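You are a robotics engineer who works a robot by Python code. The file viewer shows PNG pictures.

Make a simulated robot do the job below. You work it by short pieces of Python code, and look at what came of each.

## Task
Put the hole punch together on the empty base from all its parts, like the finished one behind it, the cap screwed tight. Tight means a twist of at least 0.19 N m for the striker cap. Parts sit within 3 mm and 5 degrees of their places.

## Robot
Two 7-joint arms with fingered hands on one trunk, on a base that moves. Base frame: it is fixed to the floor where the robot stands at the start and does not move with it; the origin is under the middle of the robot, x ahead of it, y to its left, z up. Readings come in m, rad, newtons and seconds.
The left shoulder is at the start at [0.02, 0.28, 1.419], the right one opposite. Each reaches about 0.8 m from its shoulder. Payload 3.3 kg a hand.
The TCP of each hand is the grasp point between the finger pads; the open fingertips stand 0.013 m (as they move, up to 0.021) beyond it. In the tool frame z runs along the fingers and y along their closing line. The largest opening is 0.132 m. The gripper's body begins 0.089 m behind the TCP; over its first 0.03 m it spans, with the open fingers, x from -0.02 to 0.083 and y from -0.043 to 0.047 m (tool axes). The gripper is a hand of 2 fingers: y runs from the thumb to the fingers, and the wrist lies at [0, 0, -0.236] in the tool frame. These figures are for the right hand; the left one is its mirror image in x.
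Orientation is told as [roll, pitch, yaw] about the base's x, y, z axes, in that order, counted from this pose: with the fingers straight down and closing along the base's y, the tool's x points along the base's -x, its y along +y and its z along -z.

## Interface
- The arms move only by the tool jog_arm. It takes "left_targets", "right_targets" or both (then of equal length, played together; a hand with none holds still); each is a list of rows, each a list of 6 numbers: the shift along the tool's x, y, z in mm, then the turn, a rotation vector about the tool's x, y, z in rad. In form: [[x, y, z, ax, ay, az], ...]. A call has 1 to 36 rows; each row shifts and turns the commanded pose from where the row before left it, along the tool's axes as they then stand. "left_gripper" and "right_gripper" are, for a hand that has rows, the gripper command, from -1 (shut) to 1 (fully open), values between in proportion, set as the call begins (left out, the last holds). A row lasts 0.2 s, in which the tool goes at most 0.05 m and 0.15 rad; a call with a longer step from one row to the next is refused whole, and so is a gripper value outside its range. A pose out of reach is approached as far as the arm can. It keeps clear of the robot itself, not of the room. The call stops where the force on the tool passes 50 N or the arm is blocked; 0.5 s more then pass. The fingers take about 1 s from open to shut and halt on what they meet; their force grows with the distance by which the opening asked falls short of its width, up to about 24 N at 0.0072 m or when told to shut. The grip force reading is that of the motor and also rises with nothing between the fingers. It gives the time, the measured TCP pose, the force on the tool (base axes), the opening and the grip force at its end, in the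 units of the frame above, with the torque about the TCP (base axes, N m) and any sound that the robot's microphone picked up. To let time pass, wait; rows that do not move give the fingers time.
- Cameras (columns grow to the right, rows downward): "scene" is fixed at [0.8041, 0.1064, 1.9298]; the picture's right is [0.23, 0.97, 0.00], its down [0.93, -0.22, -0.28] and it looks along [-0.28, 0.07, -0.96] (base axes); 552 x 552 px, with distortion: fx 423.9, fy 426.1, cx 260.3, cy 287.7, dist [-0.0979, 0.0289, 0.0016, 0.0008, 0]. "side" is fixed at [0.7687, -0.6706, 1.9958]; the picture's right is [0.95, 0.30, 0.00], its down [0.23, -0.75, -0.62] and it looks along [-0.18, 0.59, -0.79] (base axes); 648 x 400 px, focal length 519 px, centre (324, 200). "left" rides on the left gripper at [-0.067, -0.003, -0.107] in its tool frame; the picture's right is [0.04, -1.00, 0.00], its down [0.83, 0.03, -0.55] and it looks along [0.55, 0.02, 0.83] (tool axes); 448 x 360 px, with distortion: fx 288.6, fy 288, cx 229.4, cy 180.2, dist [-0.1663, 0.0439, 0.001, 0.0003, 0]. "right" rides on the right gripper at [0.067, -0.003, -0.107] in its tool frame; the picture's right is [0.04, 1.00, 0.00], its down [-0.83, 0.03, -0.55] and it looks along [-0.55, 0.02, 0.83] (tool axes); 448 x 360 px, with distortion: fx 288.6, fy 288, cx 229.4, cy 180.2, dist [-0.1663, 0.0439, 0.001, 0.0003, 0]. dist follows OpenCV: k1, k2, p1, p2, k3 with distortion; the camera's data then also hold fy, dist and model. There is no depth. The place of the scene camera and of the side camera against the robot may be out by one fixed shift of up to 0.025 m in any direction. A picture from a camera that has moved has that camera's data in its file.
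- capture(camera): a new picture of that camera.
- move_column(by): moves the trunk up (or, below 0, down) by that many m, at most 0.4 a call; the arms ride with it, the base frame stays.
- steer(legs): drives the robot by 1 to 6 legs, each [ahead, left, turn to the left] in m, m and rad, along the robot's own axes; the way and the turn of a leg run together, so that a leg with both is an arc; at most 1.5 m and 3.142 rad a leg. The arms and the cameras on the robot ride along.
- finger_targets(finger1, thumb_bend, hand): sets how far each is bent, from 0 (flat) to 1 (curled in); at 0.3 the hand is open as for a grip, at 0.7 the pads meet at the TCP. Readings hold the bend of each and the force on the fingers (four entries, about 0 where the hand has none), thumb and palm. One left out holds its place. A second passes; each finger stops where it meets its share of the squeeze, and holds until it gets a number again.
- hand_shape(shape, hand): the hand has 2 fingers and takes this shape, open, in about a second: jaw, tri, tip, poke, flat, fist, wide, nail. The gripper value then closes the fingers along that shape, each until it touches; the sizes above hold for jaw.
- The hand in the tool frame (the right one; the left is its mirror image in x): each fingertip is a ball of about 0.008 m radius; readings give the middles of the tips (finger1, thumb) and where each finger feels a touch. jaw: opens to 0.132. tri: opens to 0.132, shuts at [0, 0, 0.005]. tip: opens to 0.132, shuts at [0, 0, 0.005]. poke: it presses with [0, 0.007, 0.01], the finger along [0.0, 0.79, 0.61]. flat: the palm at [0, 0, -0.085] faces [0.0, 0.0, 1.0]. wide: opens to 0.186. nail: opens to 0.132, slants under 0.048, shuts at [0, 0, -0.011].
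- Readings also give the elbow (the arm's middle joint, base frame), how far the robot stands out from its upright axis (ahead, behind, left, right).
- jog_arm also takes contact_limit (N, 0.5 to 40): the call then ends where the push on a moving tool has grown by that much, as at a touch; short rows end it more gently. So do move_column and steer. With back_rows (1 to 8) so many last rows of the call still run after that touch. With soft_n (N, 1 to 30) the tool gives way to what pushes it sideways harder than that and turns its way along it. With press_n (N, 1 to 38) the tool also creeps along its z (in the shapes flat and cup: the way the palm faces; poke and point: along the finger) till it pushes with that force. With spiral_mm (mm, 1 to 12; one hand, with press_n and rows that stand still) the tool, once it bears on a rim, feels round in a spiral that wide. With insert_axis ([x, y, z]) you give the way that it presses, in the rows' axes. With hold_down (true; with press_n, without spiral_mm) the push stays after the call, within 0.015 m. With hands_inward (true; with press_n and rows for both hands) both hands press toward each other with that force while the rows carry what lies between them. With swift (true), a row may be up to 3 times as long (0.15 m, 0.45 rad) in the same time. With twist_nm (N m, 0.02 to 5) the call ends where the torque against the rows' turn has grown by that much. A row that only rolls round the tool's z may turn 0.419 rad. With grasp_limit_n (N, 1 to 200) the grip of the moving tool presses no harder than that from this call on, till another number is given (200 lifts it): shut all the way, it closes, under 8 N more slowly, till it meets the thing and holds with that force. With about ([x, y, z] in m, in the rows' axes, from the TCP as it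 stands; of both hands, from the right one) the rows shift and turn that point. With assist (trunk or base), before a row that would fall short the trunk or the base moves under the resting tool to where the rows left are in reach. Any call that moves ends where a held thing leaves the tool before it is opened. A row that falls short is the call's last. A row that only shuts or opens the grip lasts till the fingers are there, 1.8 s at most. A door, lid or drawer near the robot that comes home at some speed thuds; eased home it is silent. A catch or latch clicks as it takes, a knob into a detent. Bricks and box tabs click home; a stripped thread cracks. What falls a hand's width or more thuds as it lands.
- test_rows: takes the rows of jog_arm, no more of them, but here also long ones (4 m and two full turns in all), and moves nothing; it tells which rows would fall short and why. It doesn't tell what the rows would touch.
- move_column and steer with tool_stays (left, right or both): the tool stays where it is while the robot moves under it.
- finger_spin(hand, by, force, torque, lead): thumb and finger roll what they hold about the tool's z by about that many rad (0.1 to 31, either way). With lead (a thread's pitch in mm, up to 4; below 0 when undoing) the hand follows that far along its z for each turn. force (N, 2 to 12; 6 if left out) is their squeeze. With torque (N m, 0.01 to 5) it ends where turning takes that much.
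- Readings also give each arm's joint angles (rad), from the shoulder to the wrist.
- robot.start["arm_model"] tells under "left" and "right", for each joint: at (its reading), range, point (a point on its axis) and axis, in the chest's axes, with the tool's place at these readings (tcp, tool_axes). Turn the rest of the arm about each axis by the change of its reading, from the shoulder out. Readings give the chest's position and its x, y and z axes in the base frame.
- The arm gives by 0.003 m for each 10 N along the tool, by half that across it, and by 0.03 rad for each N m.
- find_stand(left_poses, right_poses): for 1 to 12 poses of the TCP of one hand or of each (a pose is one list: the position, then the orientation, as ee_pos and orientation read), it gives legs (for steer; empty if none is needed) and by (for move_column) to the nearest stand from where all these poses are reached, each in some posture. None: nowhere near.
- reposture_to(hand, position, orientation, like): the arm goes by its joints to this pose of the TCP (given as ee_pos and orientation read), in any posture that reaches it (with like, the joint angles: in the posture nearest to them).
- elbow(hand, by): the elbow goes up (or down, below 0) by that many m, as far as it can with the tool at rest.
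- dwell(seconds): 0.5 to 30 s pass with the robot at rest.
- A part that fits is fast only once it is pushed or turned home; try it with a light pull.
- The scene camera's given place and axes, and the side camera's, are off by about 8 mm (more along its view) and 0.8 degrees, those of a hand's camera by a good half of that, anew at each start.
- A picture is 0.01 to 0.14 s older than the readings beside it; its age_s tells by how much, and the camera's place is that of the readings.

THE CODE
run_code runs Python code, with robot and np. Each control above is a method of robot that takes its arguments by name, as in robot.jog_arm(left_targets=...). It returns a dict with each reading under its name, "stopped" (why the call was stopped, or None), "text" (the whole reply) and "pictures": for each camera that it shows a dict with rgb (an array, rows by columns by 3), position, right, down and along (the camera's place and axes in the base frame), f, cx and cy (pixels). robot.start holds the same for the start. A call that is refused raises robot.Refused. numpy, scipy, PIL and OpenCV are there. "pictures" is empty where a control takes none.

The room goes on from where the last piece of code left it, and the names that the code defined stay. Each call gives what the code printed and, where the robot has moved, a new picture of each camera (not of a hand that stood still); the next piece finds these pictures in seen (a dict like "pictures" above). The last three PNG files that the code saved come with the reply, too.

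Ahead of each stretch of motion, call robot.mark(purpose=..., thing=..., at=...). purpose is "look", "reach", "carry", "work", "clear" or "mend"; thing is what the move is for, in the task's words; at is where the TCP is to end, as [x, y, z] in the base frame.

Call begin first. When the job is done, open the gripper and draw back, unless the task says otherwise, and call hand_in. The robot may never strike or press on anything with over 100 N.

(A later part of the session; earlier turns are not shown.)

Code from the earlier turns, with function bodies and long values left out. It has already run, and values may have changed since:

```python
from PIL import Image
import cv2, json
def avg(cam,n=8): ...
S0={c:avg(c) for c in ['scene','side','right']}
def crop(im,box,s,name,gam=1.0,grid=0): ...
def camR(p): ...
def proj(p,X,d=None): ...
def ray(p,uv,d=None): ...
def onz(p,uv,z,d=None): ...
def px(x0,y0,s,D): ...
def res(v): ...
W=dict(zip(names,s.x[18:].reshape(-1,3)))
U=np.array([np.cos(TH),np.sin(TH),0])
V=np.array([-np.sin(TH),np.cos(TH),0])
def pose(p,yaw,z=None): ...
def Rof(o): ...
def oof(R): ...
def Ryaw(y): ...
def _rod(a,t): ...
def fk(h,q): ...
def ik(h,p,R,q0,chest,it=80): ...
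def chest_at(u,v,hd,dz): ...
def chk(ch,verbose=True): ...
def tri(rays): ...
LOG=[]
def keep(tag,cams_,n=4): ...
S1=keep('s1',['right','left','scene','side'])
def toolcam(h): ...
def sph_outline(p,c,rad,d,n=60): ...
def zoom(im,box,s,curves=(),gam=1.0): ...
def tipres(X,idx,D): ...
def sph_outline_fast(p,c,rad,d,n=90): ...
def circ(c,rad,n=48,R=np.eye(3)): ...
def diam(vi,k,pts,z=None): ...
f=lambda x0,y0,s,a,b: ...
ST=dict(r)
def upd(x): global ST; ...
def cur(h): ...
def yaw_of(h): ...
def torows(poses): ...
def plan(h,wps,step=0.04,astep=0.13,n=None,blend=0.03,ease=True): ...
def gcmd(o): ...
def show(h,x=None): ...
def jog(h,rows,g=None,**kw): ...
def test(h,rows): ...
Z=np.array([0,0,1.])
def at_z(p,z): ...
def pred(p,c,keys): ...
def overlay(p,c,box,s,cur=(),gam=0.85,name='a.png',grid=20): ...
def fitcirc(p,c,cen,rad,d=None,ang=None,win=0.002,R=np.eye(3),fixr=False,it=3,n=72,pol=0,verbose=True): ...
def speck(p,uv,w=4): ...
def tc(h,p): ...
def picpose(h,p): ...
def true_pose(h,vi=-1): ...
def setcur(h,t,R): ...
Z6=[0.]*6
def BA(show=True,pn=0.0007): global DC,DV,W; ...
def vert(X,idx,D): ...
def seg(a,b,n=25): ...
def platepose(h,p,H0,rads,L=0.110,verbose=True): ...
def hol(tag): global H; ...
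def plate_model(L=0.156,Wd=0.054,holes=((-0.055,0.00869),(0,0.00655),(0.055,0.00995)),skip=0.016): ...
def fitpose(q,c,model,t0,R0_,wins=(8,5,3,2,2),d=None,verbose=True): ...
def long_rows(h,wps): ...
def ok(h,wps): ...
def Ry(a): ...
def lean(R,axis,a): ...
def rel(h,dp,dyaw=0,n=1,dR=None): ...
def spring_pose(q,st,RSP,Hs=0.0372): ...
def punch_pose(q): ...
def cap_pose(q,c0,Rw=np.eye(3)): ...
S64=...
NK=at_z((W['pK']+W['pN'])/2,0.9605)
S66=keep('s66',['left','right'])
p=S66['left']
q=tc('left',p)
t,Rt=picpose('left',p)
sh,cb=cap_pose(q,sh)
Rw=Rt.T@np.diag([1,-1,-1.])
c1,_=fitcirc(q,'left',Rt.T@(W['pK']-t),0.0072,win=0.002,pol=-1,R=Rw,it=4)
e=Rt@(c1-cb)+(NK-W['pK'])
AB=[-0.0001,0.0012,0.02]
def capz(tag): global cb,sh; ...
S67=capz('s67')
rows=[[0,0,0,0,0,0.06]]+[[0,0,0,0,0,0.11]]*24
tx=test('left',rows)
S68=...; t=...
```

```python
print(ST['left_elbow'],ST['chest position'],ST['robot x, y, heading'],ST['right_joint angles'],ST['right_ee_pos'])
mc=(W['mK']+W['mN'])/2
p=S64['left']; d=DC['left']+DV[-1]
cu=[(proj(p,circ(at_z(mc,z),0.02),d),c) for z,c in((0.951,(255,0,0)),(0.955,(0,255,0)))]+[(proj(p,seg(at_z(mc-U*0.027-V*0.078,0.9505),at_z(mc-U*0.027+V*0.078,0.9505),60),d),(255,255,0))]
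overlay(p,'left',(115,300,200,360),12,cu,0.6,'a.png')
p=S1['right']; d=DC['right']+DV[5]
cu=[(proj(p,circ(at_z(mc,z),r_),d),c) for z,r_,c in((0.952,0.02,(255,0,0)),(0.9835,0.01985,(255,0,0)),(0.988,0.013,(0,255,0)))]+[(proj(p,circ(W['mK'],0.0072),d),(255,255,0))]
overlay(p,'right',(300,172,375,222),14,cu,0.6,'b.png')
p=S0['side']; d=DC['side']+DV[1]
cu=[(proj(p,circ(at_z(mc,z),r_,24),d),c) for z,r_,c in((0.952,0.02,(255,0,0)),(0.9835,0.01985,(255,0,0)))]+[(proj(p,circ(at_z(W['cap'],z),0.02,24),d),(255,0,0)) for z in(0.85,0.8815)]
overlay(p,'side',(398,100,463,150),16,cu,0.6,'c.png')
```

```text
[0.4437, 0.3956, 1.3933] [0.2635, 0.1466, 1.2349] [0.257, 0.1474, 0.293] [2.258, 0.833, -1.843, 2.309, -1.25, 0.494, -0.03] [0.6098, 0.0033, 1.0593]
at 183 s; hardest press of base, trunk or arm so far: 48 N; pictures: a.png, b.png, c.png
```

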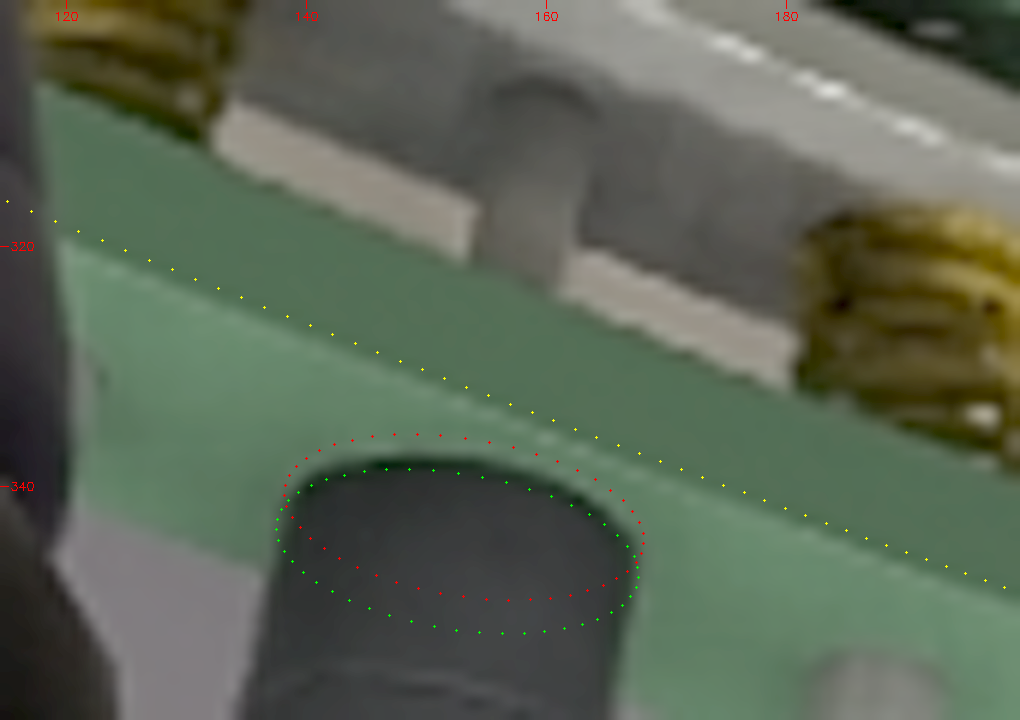

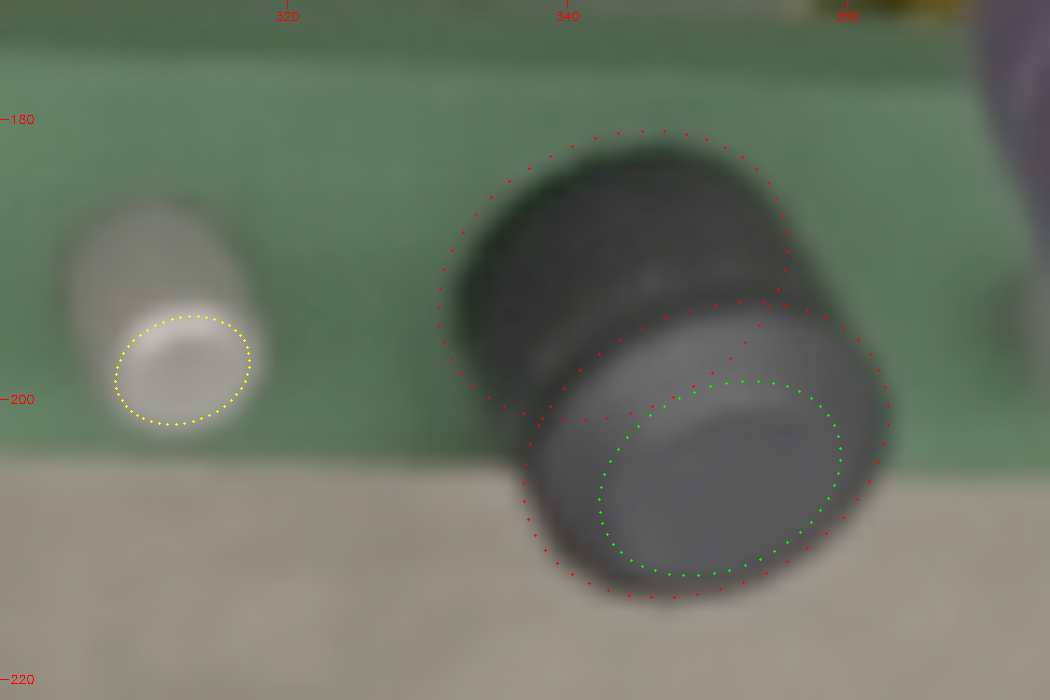

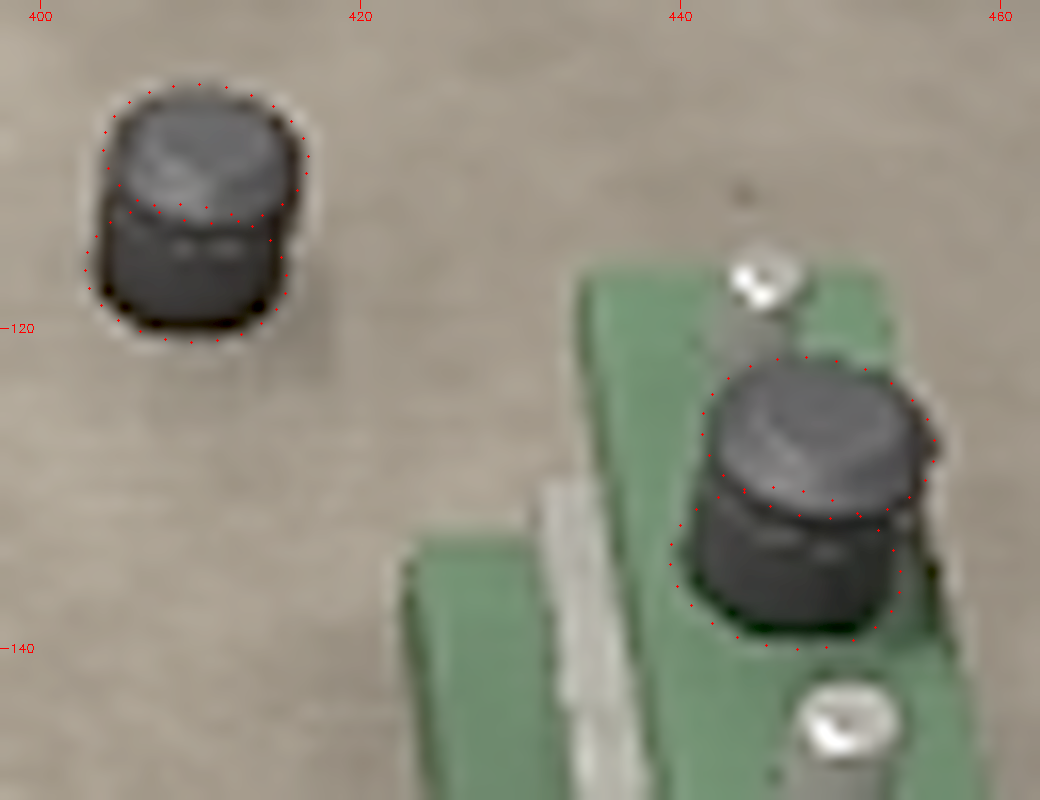

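```python
robot.mark(purpose='mend',thing='striker cap',at=[float(v_) for v_ in cur('left')[0]])
jog('left',[Z6]*2,gcmd(0.049))
x=upd(robot.steer(legs=[[0,-0.05,0]],tool_stays='left')); show('left',x); print(x['robot x, y, heading'],x['left_elbow'])
S69=capz('s69'); overlay(S69['left'],'left',(90,0,380,270),4,[],0.7)
```

```text
left stopped: None t 184.6 pos [0.526  0.2232 0.9822] ori [ 0.    0.29 63.6 ] F [-1.1, 0.0, 0.1] M [0.0, -0.03, 0.01] open 0.0499 grip 0.0 tips [[-0.0004, 0.0333, 0.0045], [-0.0004, -0.0333, 0.0037]] ff [0.1, 0.0, 0.0, 0.0, 0.1, 0.0] q [2.248, -0.255, -2.03, 1.82, -0.794, 0.469, -0.211]
    ["left joints allow a turn about the tool's z of: [0.0, -3.316]", 'the left upper arm leant on something, up to 28 N', 'hardest press of base, trunk or arm so far: 48 N', 'stops so far: 1']
left stopped: None t 186.3 pos [0.5255 0.2249 0.9824] ori [ 0.06  0.29 63.54] F [-0.1, 0.1, -0.1] M [-0.02, 0.01, 0.01] open 0.0499 grip 0.1 tips [[-0.0004, 0.0333, 0.0045], [-0.0004, -0.0333, 0.0037]] ff [0.0, 0.0, 0.0, 0.0, 0.0, 0.0] q [2.257, -0.103, -2.059, 2.004, -0.794, 0.389, -0.23]
    ['the left upper arm leant on something, up to 28 N', 'hardest press of base, trunk or arm so far: 48 N', 'stops so far: 1']
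[0.2728, 0.1013, 0.294] [0.4524, 0.3875, 1.4048]
shoulder [ 2.0155  0.6474 -2.9082] top [ 2.5864  0.7134 -7.4082] dia 25.8 rim [ 1.0485  0.5999 28.5918]
rim world [0.5235 0.2249 0.9558] axis [ 0.012   0.0219 -1.0002]
at 186 s; hardest press of base, trunk or arm so far: 48 N; pictures: scene, right, left, side, a.png
```

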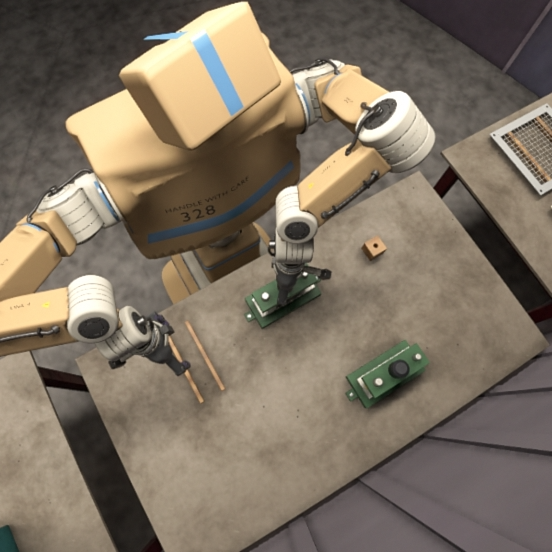

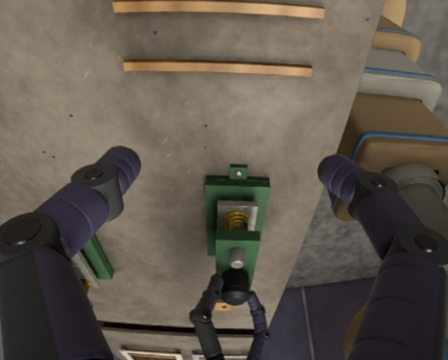

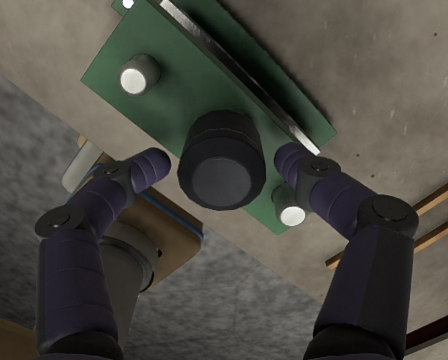

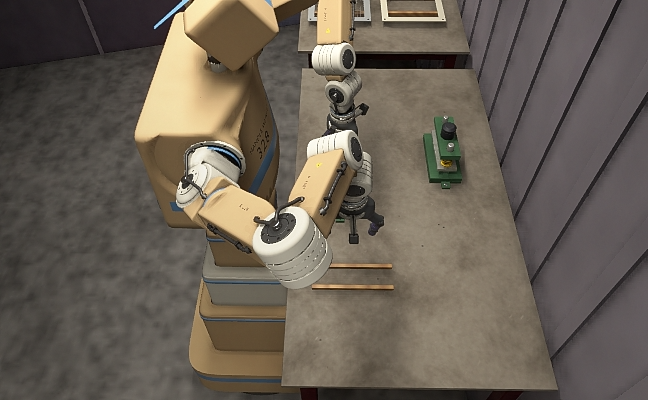

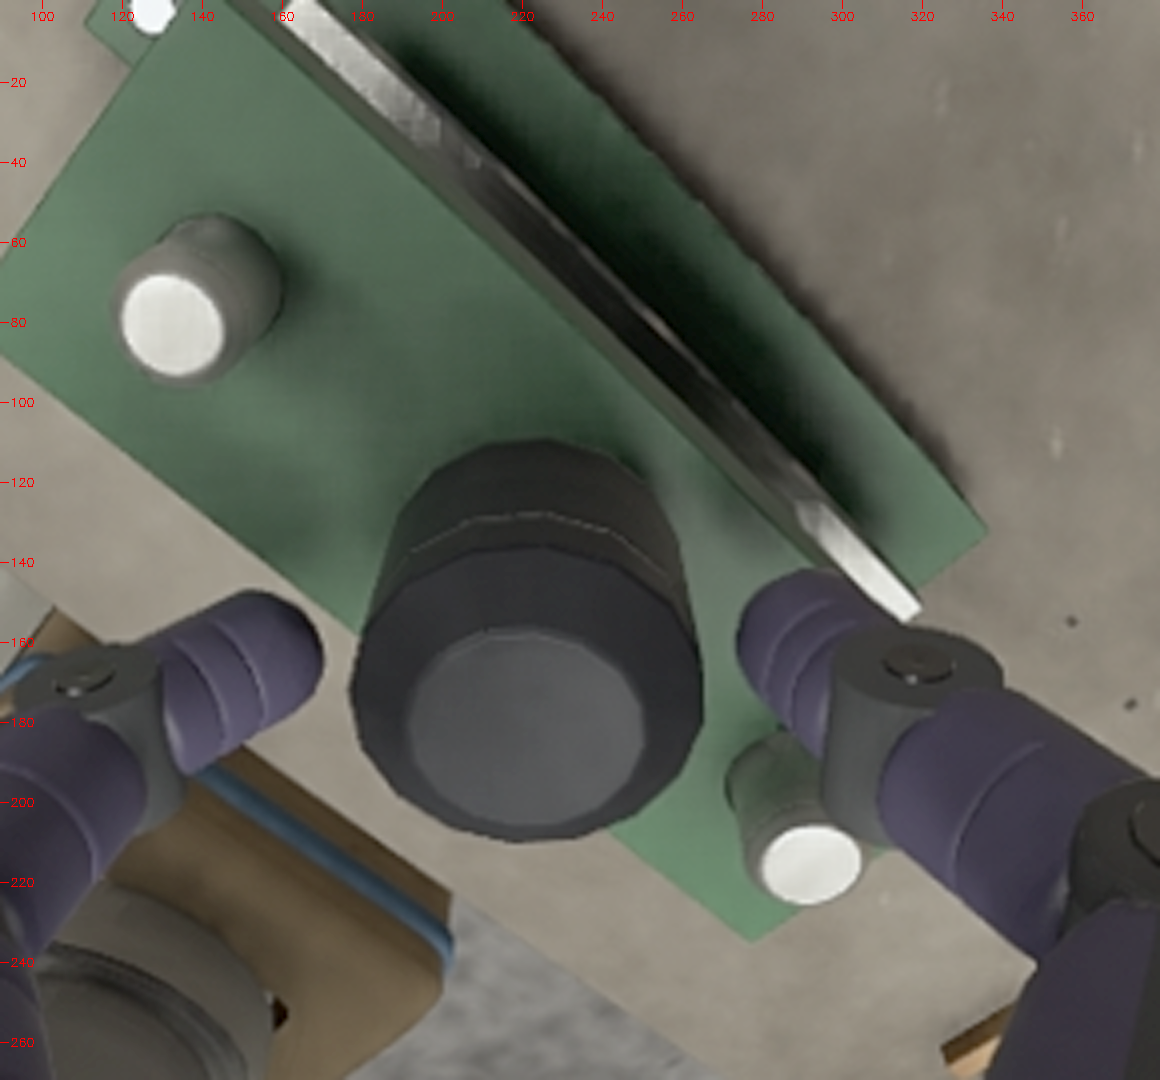

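```python
def cap_fit(q,sh0):
    s1,r1=fitcirc(q,'left',sh0,0.01985,win=0.002,verbose=False,pol=0,ang=np.r_[np.arange(-100,101,3),np.arange(135,226,3)])
    o_,v_=ray(q,proj(q,s1,DC['left'])[0],DC['left']); s2=o_+(s1-o_)*RSH/r1
    b,_=fitcirc(q,'left',s2+[0,0,0.0315],0.01997,win=0.002,ang=180+np.arange(-55,56,3),fixr=True,verbose=False)
    print('dia %.2f'%(r1*2000),'shoulder',s2*1000,'rim',b*1000); return s2,b
RSH=0.01985
for tag in('s62','s64','s66','s67','s68','s69'):
    p=[a for a in LOG if a['tag']==tag and a['cam']=='left'][0]; s2,b2=cap_fit(tc('left',p),np.array([0.0007,0.001,-0.0029])); t,Rt=picpose('left',p); print('  ',tag,'rim z',(t+Rt@b2)[2])
cc=(s2+b2)/2*1000
rows=[[float(cc[0]),float(cc[1]-0.3),0,0,0,-0.1]]+[[0,0,0,0,0,-0.29]]*10+[[0,0,0,0,0,-0.08]]
if test('left',rows).startswith('every'):
    robot.mark(purpose='reach',thing='striker cap',at=[0.525,0.2243,0.982])
    x=jog('left',rows); print(x['left_elbow'])
    p=keep('s70',['left'])['left']; s2,b2=cap_fit(tc('left',p),np.array([0,0.0,-0.003]))
```

```text
dia 39.30 shoulder [ 1.2104  0.1483 -1.7612] rim [ 0.5894  0.0796 29.7388]
   s62 rim z 0.8488528474343354
dia 39.72 shoulder [ 0.0443  1.2935 -2.9492] rim [-0.2339  1.143  28.5508]
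   s64 rim z 0.9865751340084861
dia 39.70 shoulder [ 0.2045  1.3192 -2.8917] rim [-0.2952  1.1644 28.6083]
   s66 rim z 0.9558576036697841
dia 39.90 shoulder [ 0.1255  1.2444 -3.4505] rim [-0.3423  1.295  28.0495]
   s67 rim z 0.9556338322988244
dia 40.15 shoulder [-0.5457  1.0992 -4.1397] rim [-0.5934  1.0367 27.3603]
   s68 rim z 0.9568702732012728
dia 39.91 shoulder [ 1.6318  0.6133 -3.4799] rim [ 0.8443  0.54   28.0201]
   s69 rim z 0.9563766587537769
test: every row is in reach
left fingertips at the last pose, as now bent (base frame): [[0.553, 0.207, 0.977], [0.496, 0.24, 0.978]]
left stopped: None t 189.0 pos [0.5247 0.223  0.9834] ori [  -0.23   -0.29 -119.86] F [0.2, -0.4, -1.3] M [-0.02, 0.03, -0.02] open 0.0499 grip 0.0 tips [[-0.0004, 0.0333, 0.0045], [-0.0004, -0.0333, 0.0037]] ff [0.0, 0.0, 0.0, 0.0, 0.0, 0.0] q [2.021, -0.03, -1.799, 1.969, -1.175, 0.311, 2.766]
    ["left joints allow a turn about the tool's z of: [5.934, -0.175]", 'hardest press of base, trunk or arm so far: 48 N', 'stops so far: 1']
[0.476, 0.4149, 1.3539]
dia 40.06 shoulder [ 1.4138  0.5354 -3.9906] rim [ 0.8921  0.4775 27.5094]
at 189 s; hardest press of base, trunk or arm so far: 48 N; pictures: scene, left, side
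```

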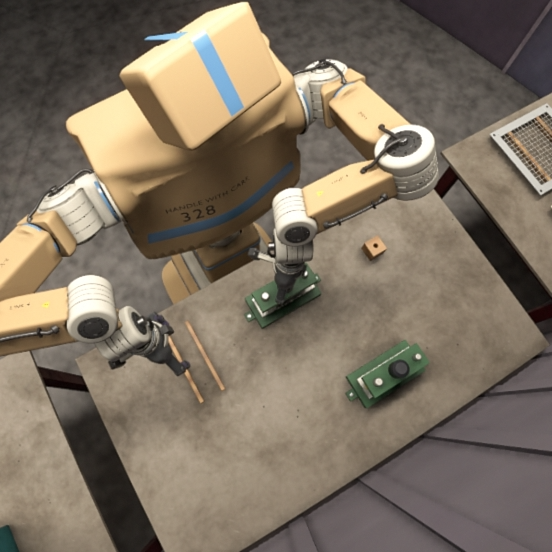

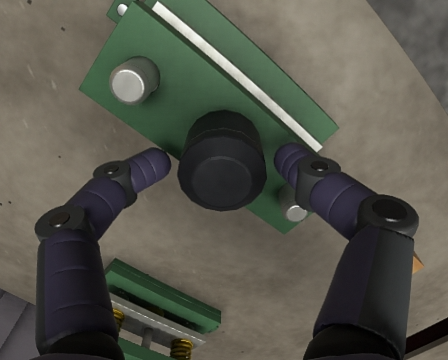

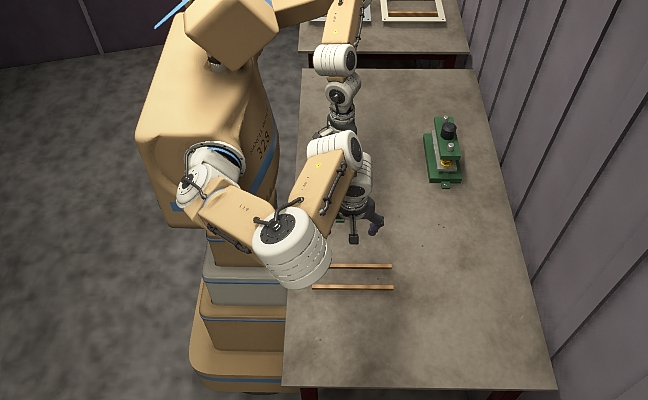

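```python
robot.mark(purpose='work',thing='striker cap',at=[0.525,0.2243,0.98])
jog('left',[[1.1,-0.2,0.5,0,0,0]]+[Z6]*6,-1)
p=keep('s71',['left'])['left']; s2,b2=cap_fit(tc('left',p),np.array([0,0.0007,-0.004]))
AB=[float((s2[0]+b2[0])/2),float((s2[1]+b2[1])/2),0.02]
rows=[[0,0,0,0,0,0.06]]+[[0,0,0,0,0,0.12]]*24
x=jog('left',rows,press_n=3,twist_nm=0.14,about=AB); print(x['left_elbow'])
S72=keep('s72',['left','right']); s2,b2=cap_fit(tc('left',S72['left']),s2); t,Rt=picpose('left',S72['left']); print('rim z',(t+Rt@b2)[2])
```

```text
left stopped: None t 190.4 pos [0.5246 0.224  0.9806] ori [  -0.23   -0.29 -120.09] F [-0.8, -0.3, -0.6] M [0.01, -0.01, 0.09] open 0.0347 grip 24.3 tips [[0.0005, 0.0249, 0.0046], [0.0007, -0.0245, 0.0047]] ff [21.1, 0.0, 0.0, 0.0, 22.0, 0.0] q [2.021, -0.026, -1.803, 1.969, -1.175, 0.309, 2.761]
    ["left joints allow a turn about the tool's z of: [5.934, -0.175]", 'hardest press of base, trunk or arm so far: 48 N', 'stops so far: 1']
dia 40.00 shoulder [-0.0043  1.0495 -4.816 ] rim [-0.4458  1.0057 26.684 ]
left stopped: None t 195.8 pos [0.5257 0.2233 0.9805] ori [ 0.23  0.11 71.45] F [-4.3, 0.2, 4.1] M [0.03, 0.05, 0.03] open 0.0341 grip 24.0 tips [[0.0005, 0.0249, 0.0046], [0.0007, -0.0245, 0.0047]] ff [24.7, 0.0, 0.0, 0.0, 21.5, 0.0] q [2.175, -0.082, -1.979, 1.981, -0.925, 0.368, -0.126]
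    ["left joints allow a turn about the tool's z of: [2.967, -3.142]", 'hardest press of base, trunk or arm so far: 48 N', 'stops so far: 1']
[0.4595, 0.4001, 1.3849]
dia 39.78 shoulder [ 0.1841  1.6425 -5.0304] rim [-0.455   1.4969 26.4696]
rim z 0.9551906311877386
at 196 s; hardest press of base, trunk or arm so far: 48 N; pictures: scene, left, side
```

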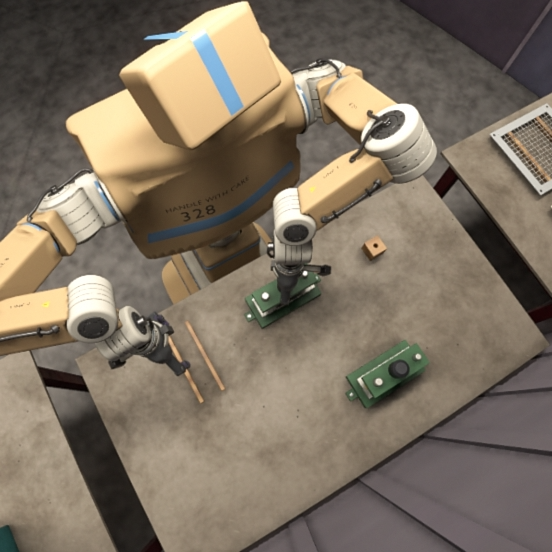

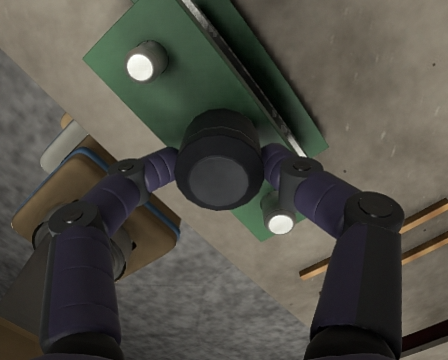

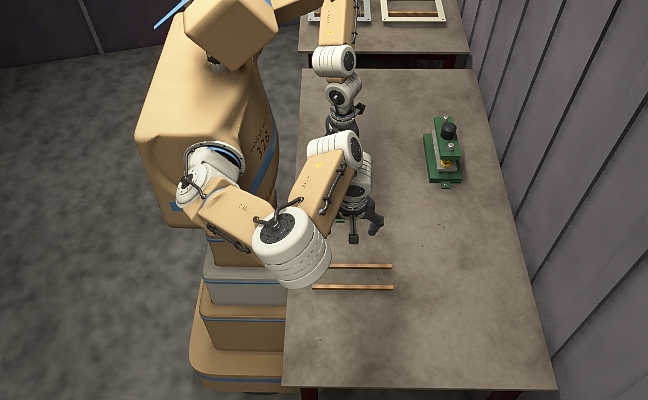

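```python
def shift(a,b,box):
    x0,y0,x1,y1=box; w=np.eye(2,3,dtype=np.float32)
    cv2.findTransformECC(a['f32'][y0:y1,x0:x1].mean(2),b['f32'][y0:y1,x0:x1].mean(2),w,cv2.MOTION_TRANSLATION,(3,200,1e-6),None,1); return w[:,2]
def hcmp(a,b,capbox,postbox):
    s1=shift(a,b,capbox); s2=shift(a,b,postbox)
    k=(proj(a,NK+Z*0.03,DC['right'])-proj(a,NK+Z*0.029,DC['right']))[0,1]
    print('cap px',s1,'post px',s2,'cap dz mm %.2f'%((s1[1]-s2[1])/k))
hcmp(S66['right'],S67['right'],(230,269,245,293),(228,232,250,248))
hcmp(S67['right'],S68['right'],(231,269,245,293),(228,232,250,248))
hcmp(S69['right'],S72['right'],(229,287,241,308),(227,247,247,268))
Image.fromarray(np.hstack([zoom(S['right']['rgb'],(205,235,270,320),9,[],0.6) for S in(S69,S72)])).save('a.png')
```

```text
cap px [ 0.0211 -0.6301] post px [-0.1965  0.2387] cap dz mm -1.13
cap px [-0.1037 -0.1422] post px [-0.1143 -0.1242] cap dz mm -0.02
cap px [ 0.018  -0.7315] post px [-0.0516  0.1419] cap dz mm -1.23
at 196 s; hardest press of base, trunk or arm so far: 48 N; pictures: a.png
```

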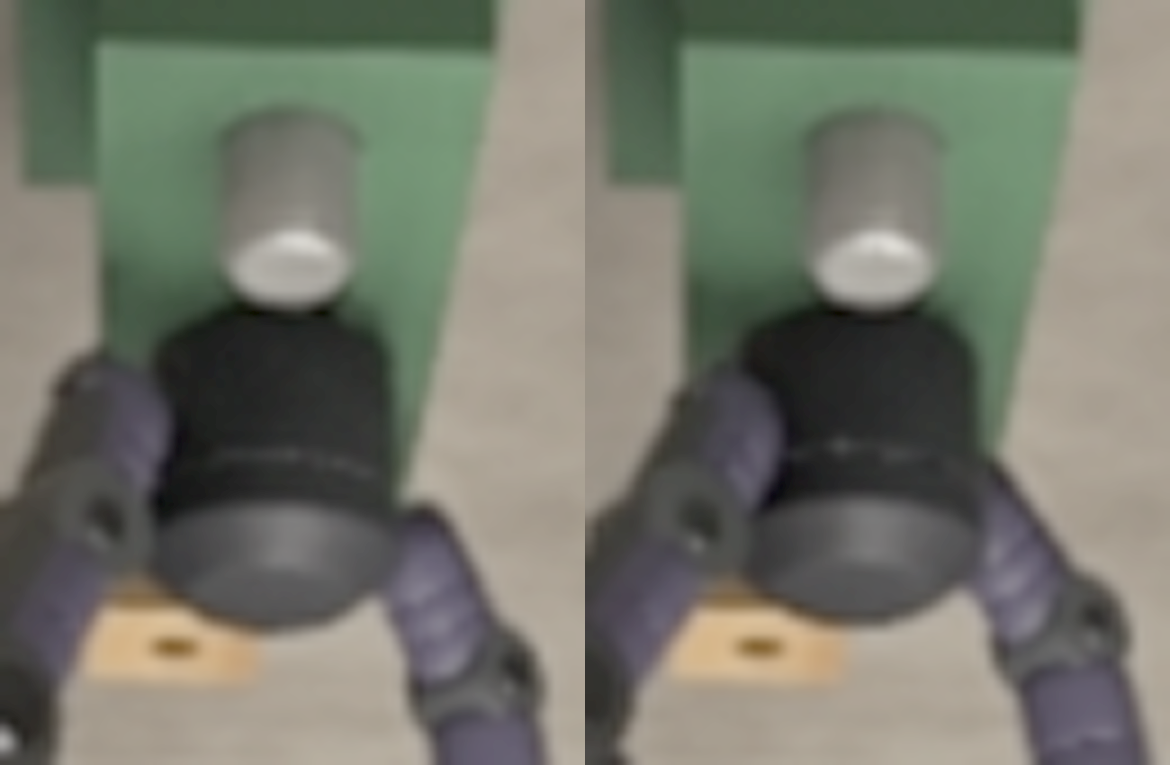

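```python
AB=[float((s2[0]+b2[0])/2),float((s2[1]+b2[1])/2),0.02]
t,R=cur('left'); c_=R.T@np.array([-0.0006,0,0])*1000
rows=[[float(c_[0]),float(c_[1]),0,0,0,0.045]]+[[0,0,0,0,0,0.09]]*24
x=jog('left',rows,press_n=3,twist_nm=0.16,about=AB); print(x['left_elbow'])
S73=keep('s73',['left','right']); s2,b2=cap_fit(tc('left',S73['left']),s2); t,Rt=picpose('left',S73['left']); print('rim z',(t+Rt@b2)[2])
hcmp(S72['right'],S73['right'],(229,287,241,308),(227,247,247,268))
```

```text
left stopped: None t 201.2 pos [0.5243 0.2243 0.9787] ori [  0.    -0.06 -55.06] F [1.3, 4.5, 3.1] M [0.04, -0.03, 0.02] open 0.0344 grip 23.7 tips [[0.0005, 0.0249, 0.0046], [0.0007, -0.0245, 0.0047]] ff [25.3, 0.0, 0.0, 0.0, 21.8, 0.0] q [2.313, -0.145, -2.124, 2.014, -0.689, 0.396, -2.262]
    ["left joints allow a turn about the tool's z of: [0.698, -5.411]", 'hardest press of base, trunk or arm so far: 48 N', 'stops so far: 1']
[0.4449, 0.3731, 1.4121]
dia 39.77 shoulder [ 0.2783  1.4451 -5.2127] rim [-0.3177  1.3954 26.2873]
rim z 0.955035895671365
cap px [-0.0015 -0.5025] post px [0.0576 0.1561] cap dz mm -0.92
at 201 s; hardest press of base, trunk or arm so far: 48 N; pictures: scene, left, side
```

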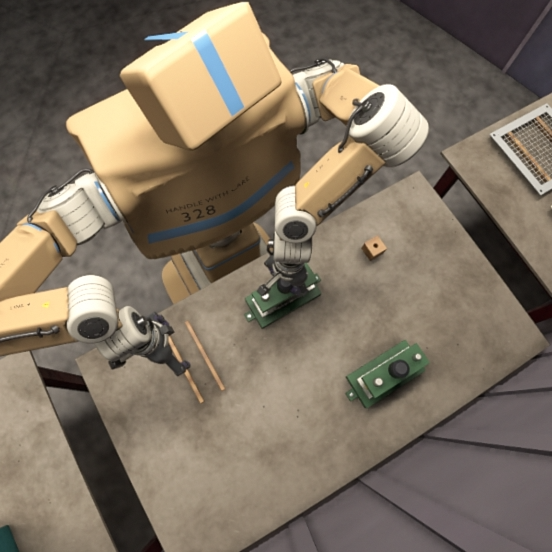

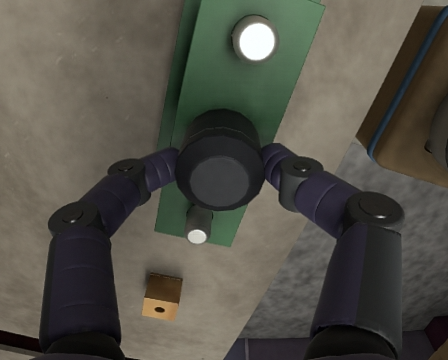

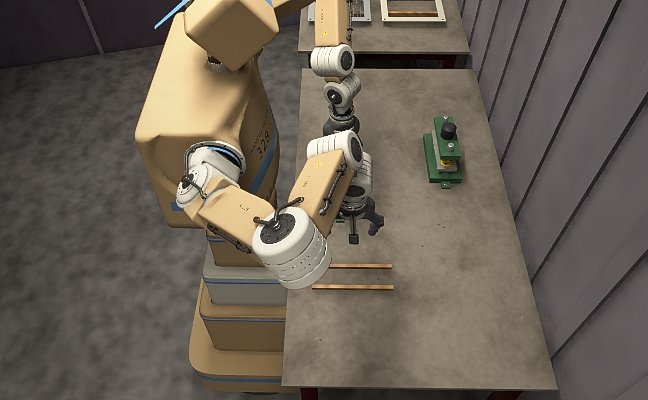

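```python
robot.mark(purpose='reach',thing='striker cap',at=[0.525,0.2243,0.981])
jog('left',[Z6,[0,0.5,-1,0,0,0]],gcmd(0.049))
rows=[[0,0.3,-2,0,0,-0.1]]+[[0,0,0,0,0,-0.3]]*12+[[0,0,0,0,0,-0.1]]
if test('left',rows).startswith('every'):
    x=jog('left',rows); print(x['left_elbow'])
    S74=keep('s74',['left','right']); s2,b2=cap_fit(tc('left',S74['left']),np.array([0,0.0,-0.002]))
    hcmp(S73['right'],S74['right'],(229,287,241,308),(227,247,247,268))
```

```text
left stopped: None t 202.5 pos [0.5239 0.2243 0.9787] ori [ -0.17   0.   -55.  ] F [-0.3, -1.0, -0.7] M [0.0, -0.02, 0.0] open 0.0499 grip 0.1 tips [[-0.0006, 0.0323, 0.005], [0.0002, -0.0327, 0.004]] ff [0.0, 0.1, 0.0, 0.0, 0.0, 0.0] q [2.311, -0.141, -2.126, 2.016, -0.689, 0.396, -2.264]
    ["left joints allow a turn about the tool's z of: [0.698, -5.411]", 'hardest press of base, trunk or arm so far: 48 N', 'stops so far: 1']
test: every row is in reach
left fingertips at the last pose, as now bent (base frame): [[0.514, 0.193, 0.977], [0.534, 0.255, 0.977]]
left stopped: None t 205.7 pos [0.5248 0.2221 0.9824] ori [  0.06  -0.06 163.06] F [-0.1, -0.1, 0.7] M [-0.04, -0.03, -0.01] open 0.0499 grip 0.1 tips [[-0.0006, 0.0323, 0.005], [0.0002, -0.0327, 0.004]] ff [0.0, 0.0, 0.1, 0.0, 0.1, 0.0] q [2.023, -0.033, -1.808, 1.97, -1.168, 0.305, 1.424]
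    ["left joints allow a turn about the tool's z of: [4.538, -1.571]", 'hardest press of base, trunk or arm so far: 48 N', 'stops so far: 1']
[0.4768, 0.4143, 1.3545]
dia 40.16 shoulder [ 0.9736 -0.6781 -3.2821] rim [ 0.4613 -0.7279 28.2179]
cap px [-0.5456 -0.0132] post px [-0.3167  0.0511] cap dz mm -0.09
at 206 s; hardest press of base, trunk or arm so far: 48 N; pictures: scene, left, side
```

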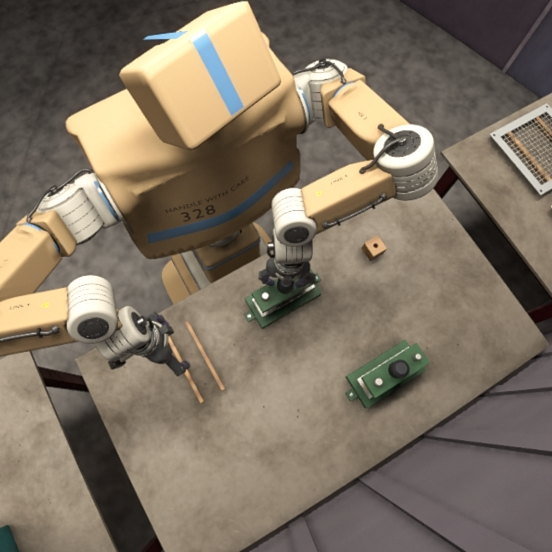

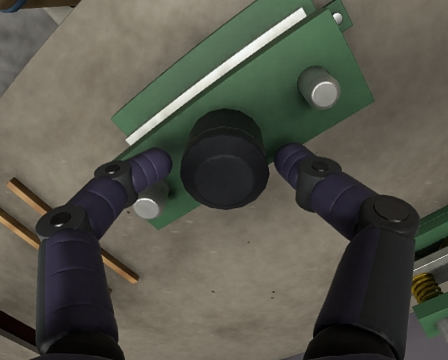

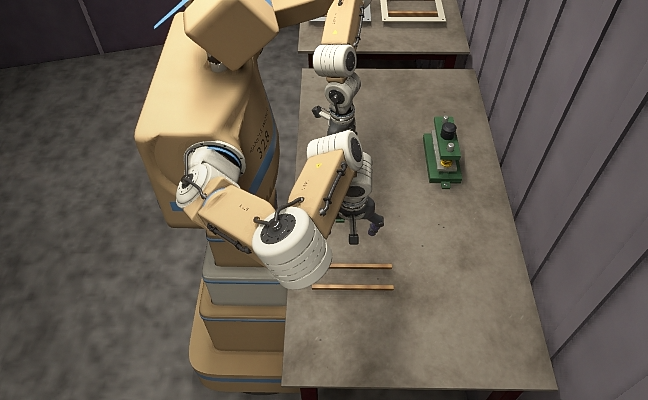

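```python
robot.mark(purpose='work',thing='striker cap',at=[0.525,0.2243,0.98])
jog('left',[[0.8,-1.6,0,0,0,0]]+[Z6]*6,-1)
p=keep('s75',['left'])['left']; s2,b2=cap_fit(tc('left',p),np.array([0,0.001,-0.0033]))
AB=[float((s2[0]+b2[0])/2),float((s2[1]+b2[1])/2),0.02]
rows=[[0,0,0,0,0,0.045]]+[[0,0,0,0,0,0.085]]*35
x=jog('left',rows,press_n=3,twist_nm=0.17,about=AB); print(x['left_elbow'])
S76=keep('s76',['left','right']); s2,b2=cap_fit(tc('left',S76['left']),s2)
hcmp(S74['right'],S76['right'],(229,287,241,308),(227,247,247,268))
```

```text
left stopped: None t 207.1 pos [0.526  0.2244 0.9797] ori [  0.17  -0.06 162.95] F [0.5, -0.4, -0.1] M [-0.04, -0.01, 0.03] open 0.0348 grip 23.4 tips [[0.0002, 0.0253, 0.0051], [-0.0001, -0.0241, 0.0038]] ff [22.0, 0.0, 0.0, 0.0, 21.2, 0.0] q [2.021, -0.028, -1.81, 1.97, -1.166, 0.302, 1.417]
    ["left joints allow a turn about the tool's z of: [4.538, -1.571]", 'hardest press of base, trunk or arm so far: 48 N', 'stops so far: 1']
dia 39.97 shoulder [ 0.7811  1.0565 -4.0568] rim [ 0.2294  0.9247 27.4432]
left stopped: None t 214.7 pos [0.5267 0.2223 0.979 ] ori [  0.06   0.29 -10.26] F [-3.0, 2.2, 2.9] M [0.06, 0.0, 0.07] open 0.0347 grip 24.2 tips [[-0.0001, 0.0254, 0.0042], [-0.0001, -0.0241, 0.0038]] ff [23.7, 0.0, 0.0, 0.1, 21.9, 0.1] q [2.194, -0.094, -2.007, 1.988, -0.883, 0.368, -1.539]
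    ["left joints allow a turn about the tool's z of: [1.571, -4.538]", 'hardest press of base, trunk or arm so far: 48 N', 'stops so far: 1']
[0.4602, 0.3947, 1.392]
dia 40.31 shoulder [-0.0161  1.0315 -5.719 ] rim [-0.0334  1.023  25.781 ]
cap px [-0.6201 -1.0126] post px [ 0.0674 -0.4496] cap dz mm -0.79
at 215 s; hardest press of base, trunk or arm so far: 48 N; pictures: scene, left, side
```

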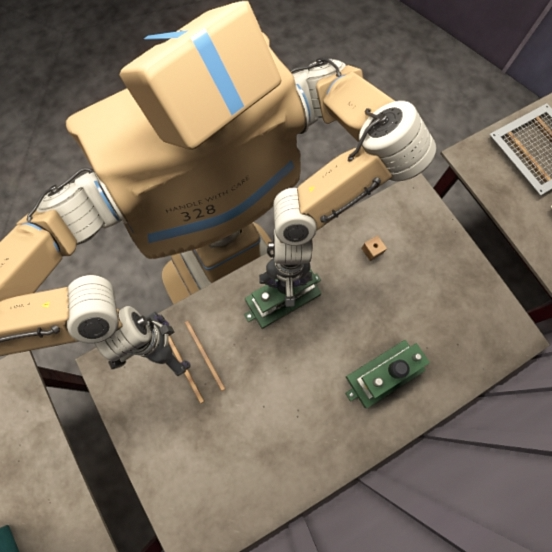

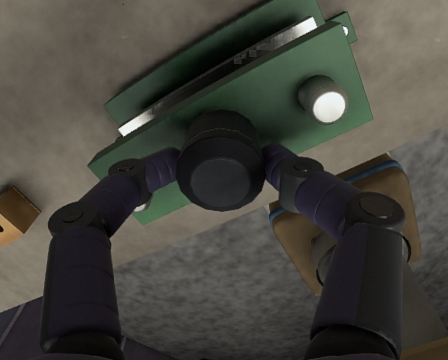

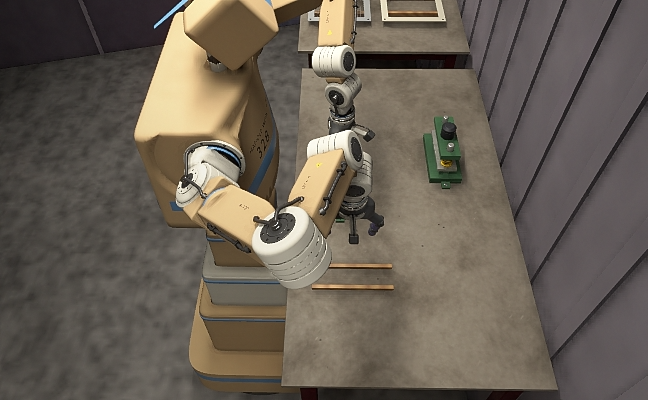

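```python
AB=[float((s2[0]+b2[0])/2),float((s2[1]+b2[1])/2),0.02]
rows=[[0,0,0,0,0,0.05]]*24
x=jog('left',rows,press_n=3,twist_nm=0.16,about=AB); print(x['left_elbow'])
S77=keep('s77',['left','right']); s2,b2=cap_fit(tc('left',S77['left']),s2)
hcmp(S76['right'],S77['right'],(229,287,241,308),(227,247,247,268))
Image.fromarray(np.hstack([zoom(S['left']['rgb'],(150,90,295,225),5,[],0.5) for S in(S76,S77)])).save('a.png')
```

```text
left stopped: None t 219.8 pos [0.5248 0.2231 0.9782] ori [ -0.23   0.06 -78.72] F [0.7, 1.5, 3.0] M [0.02, -0.05, 0.01] open 0.0351 grip 24.0 tips [[0.0, 0.0241, 0.0036], [-0.0001, -0.0241, 0.0038]] ff [23.3, 0.0, 0.0, 0.0, 23.1, 0.0] q [2.272, -0.131, -2.094, 2.002, -0.747, 0.389, -2.697]
    ["left joints allow a turn about the tool's z of: [0.349, -5.76]", 'hardest press of base, trunk or arm so far: 48 N', 'stops so far: 1']
[0.4468, 0.3823, 1.4042]
dia 39.42 shoulder [ 0.887   0.8474 -4.9613] rim [ 0.2353  0.9074 26.5387]
cap px [ 0.3573 -0.1538] post px [0.2481 0.4098] cap dz mm -0.79
at 220 s; hardest press of base, trunk or arm so far: 48 N; pictures: scene, left, side, a.png
```

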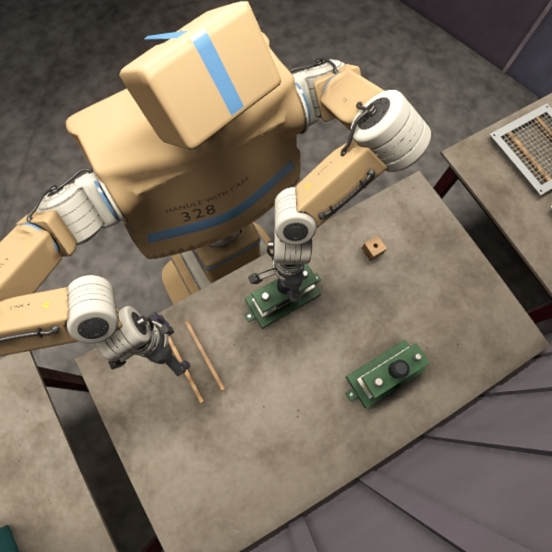

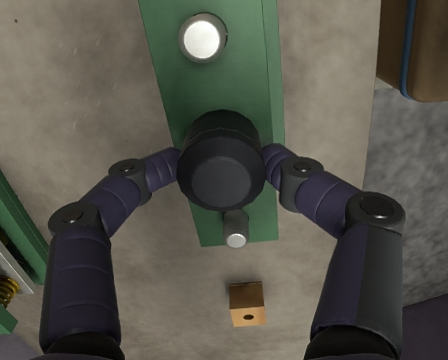

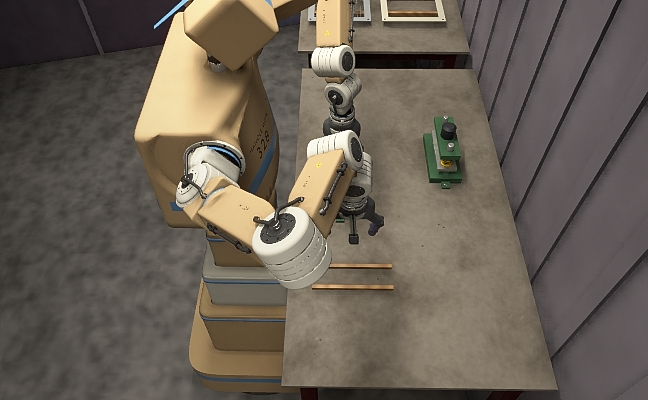

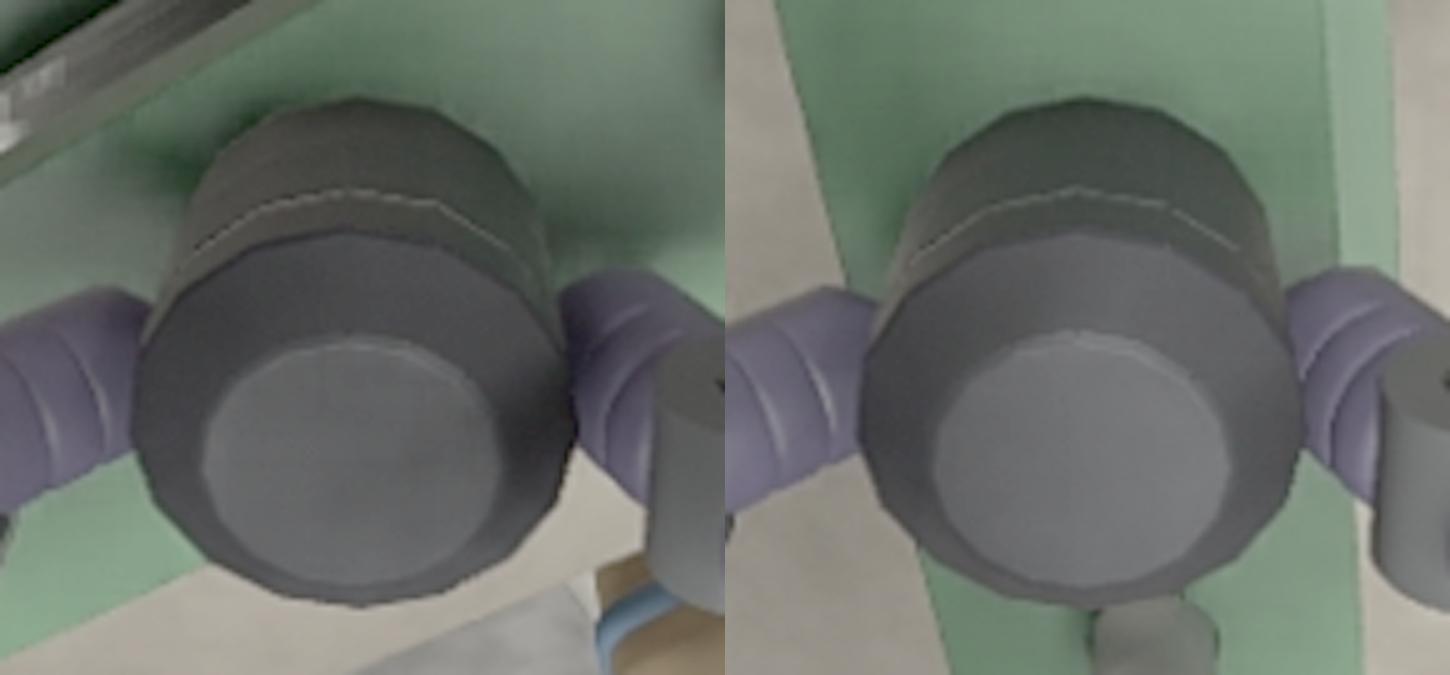

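```python
robot.mark(purpose='reach',thing='striker cap',at=[0.525,0.2243,0.98])
jog('left',[Z6,[0.2,0.3,-1,0,0,0]],gcmd(0.049))
rows=[[0.2,0,-1.5,0,0,-0.1]]+[[0,0,0,0,0,-0.31]]*13+[[0,0,0,0,0,-0.1]]
if test('left',rows).startswith('every'):
    x=jog('left',rows); print(x['left_elbow'])
    S78=keep('s78',['left','right']); s2,b2=cap_fit(tc('left',S78['left']),np.array([0,0.0,-0.003]))
    hcmp(S74['right'],S78['right'],(229,287,241,308),(227,247,247,268))
def cap_height(p,s2):
    """height of the cap's shoulder over the post tops, from the two posts in the same picture"""
    q=tc('left',p); t,Rt=picpose('left',p); Rw=Rt.T@np.diag([1,-1,-1.])
    c={}
    for k,r_ in(('pK',0.0072),('pN',0.0056)):
        c[k],_=fitcirc(q,'left',Rt.T@(W[k]-t),r_,win=0.0018,pol=-1,R=Rw,it=4,verbose=False)
    o_=ray(q,(200,200),DC['left'])[0]; k_=0.1102/np.linalg.norm(c['pK']-c['pN']); m=o_+((c['pK']+c['pN'])/2-o_)*k_
    X,e=tri([(m,Rw[:,2]),ray(q,proj(q,s2,DC['left'])[0],DC['left'])]); print('scale',round(k_,4),'shoulder z',round(0.9712+(m-X)@Rw[:,2],4),e)
cap_height(S78['left'],s2)
for S in (S74,S69): 
    s_,_=cap_fit(tc('left',S['left']),np.array([0.001,0.0,-0.003])); cap_height(S['left'],s_)
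```

```text
left stopped: None t 221.0 pos [0.5247 0.2233 0.978 ] ori [ -0.34   0.06 -78.72] F [-1.3, -0.4, -0.7] M [0.0, -0.02, -0.02] open 0.0497 grip 0.1 tips [[0.0006, 0.0324, 0.0049], [0.0005, -0.0336, 0.0052]] ff [0.1, 0.0, 0.1, 0.0, 0.0, 0.0] q [2.271, -0.129, -2.096, 2.002, -0.747, 0.391, -2.7]
    ["left joints allow a turn about the tool's z of: [0.349, -5.76]", 'hardest press of base, trunk or arm so far: 48 N', 'stops so far: 1']
test: every row is in reach
left fingertips at the last pose, as now bent (base frame): [[0.516, 0.193, 0.975], [0.534, 0.255, 0.975]]
left stopped: None t 224.4 pos [0.5252 0.224  0.9798] ori [  0.06  -0.11 163.46] F [-0.2, -0.3, 0.2] M [0.06, 0.02, 0.02] open 0.0497 grip 0.0 tips [[-0.0004, 0.0332, 0.005], [0.0005, -0.0336, 0.0052]] ff [0.0, 0.0, 0.0, 0.0, 0.0, 0.0] q [1.998, -0.03, -1.785, 1.96, -1.203, 0.295, 1.419]
    ["left joints allow a turn about the tool's z of: [4.538, -1.571]", 'hardest press of base, trunk or arm so far: 48 N', 'stops so far: 1']
[0.4804, 0.4186, 1.3473]
dia 39.80 shoulder [ 0.094   0.3441 -3.2847] rim [-0.4291  0.2645 28.2153]
cap px [ 0.5391 -1.329 ] post px [ 0.256  -0.2548] cap dz mm -1.50
scale 1.0116 shoulder z 0.9864 [0.0002, 0.0002]
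dia 39.80 shoulder [ 0.9728 -0.6711 -3.2827] rim [ 0.4614 -0.7275 28.2173]
scale 1.0011 shoulder z 0.9877 [0.0001, 0.0001]
dia 39.87 shoulder [ 1.6403  0.6092 -3.4669] rim [ 0.8491  0.5405 28.0331]
scale 0.9914 shoulder z 0.9891 [0.0001, 0.0001]
at 224 s; hardest press of base, trunk or arm so far: 48 N; pictures: scene, left, side
```

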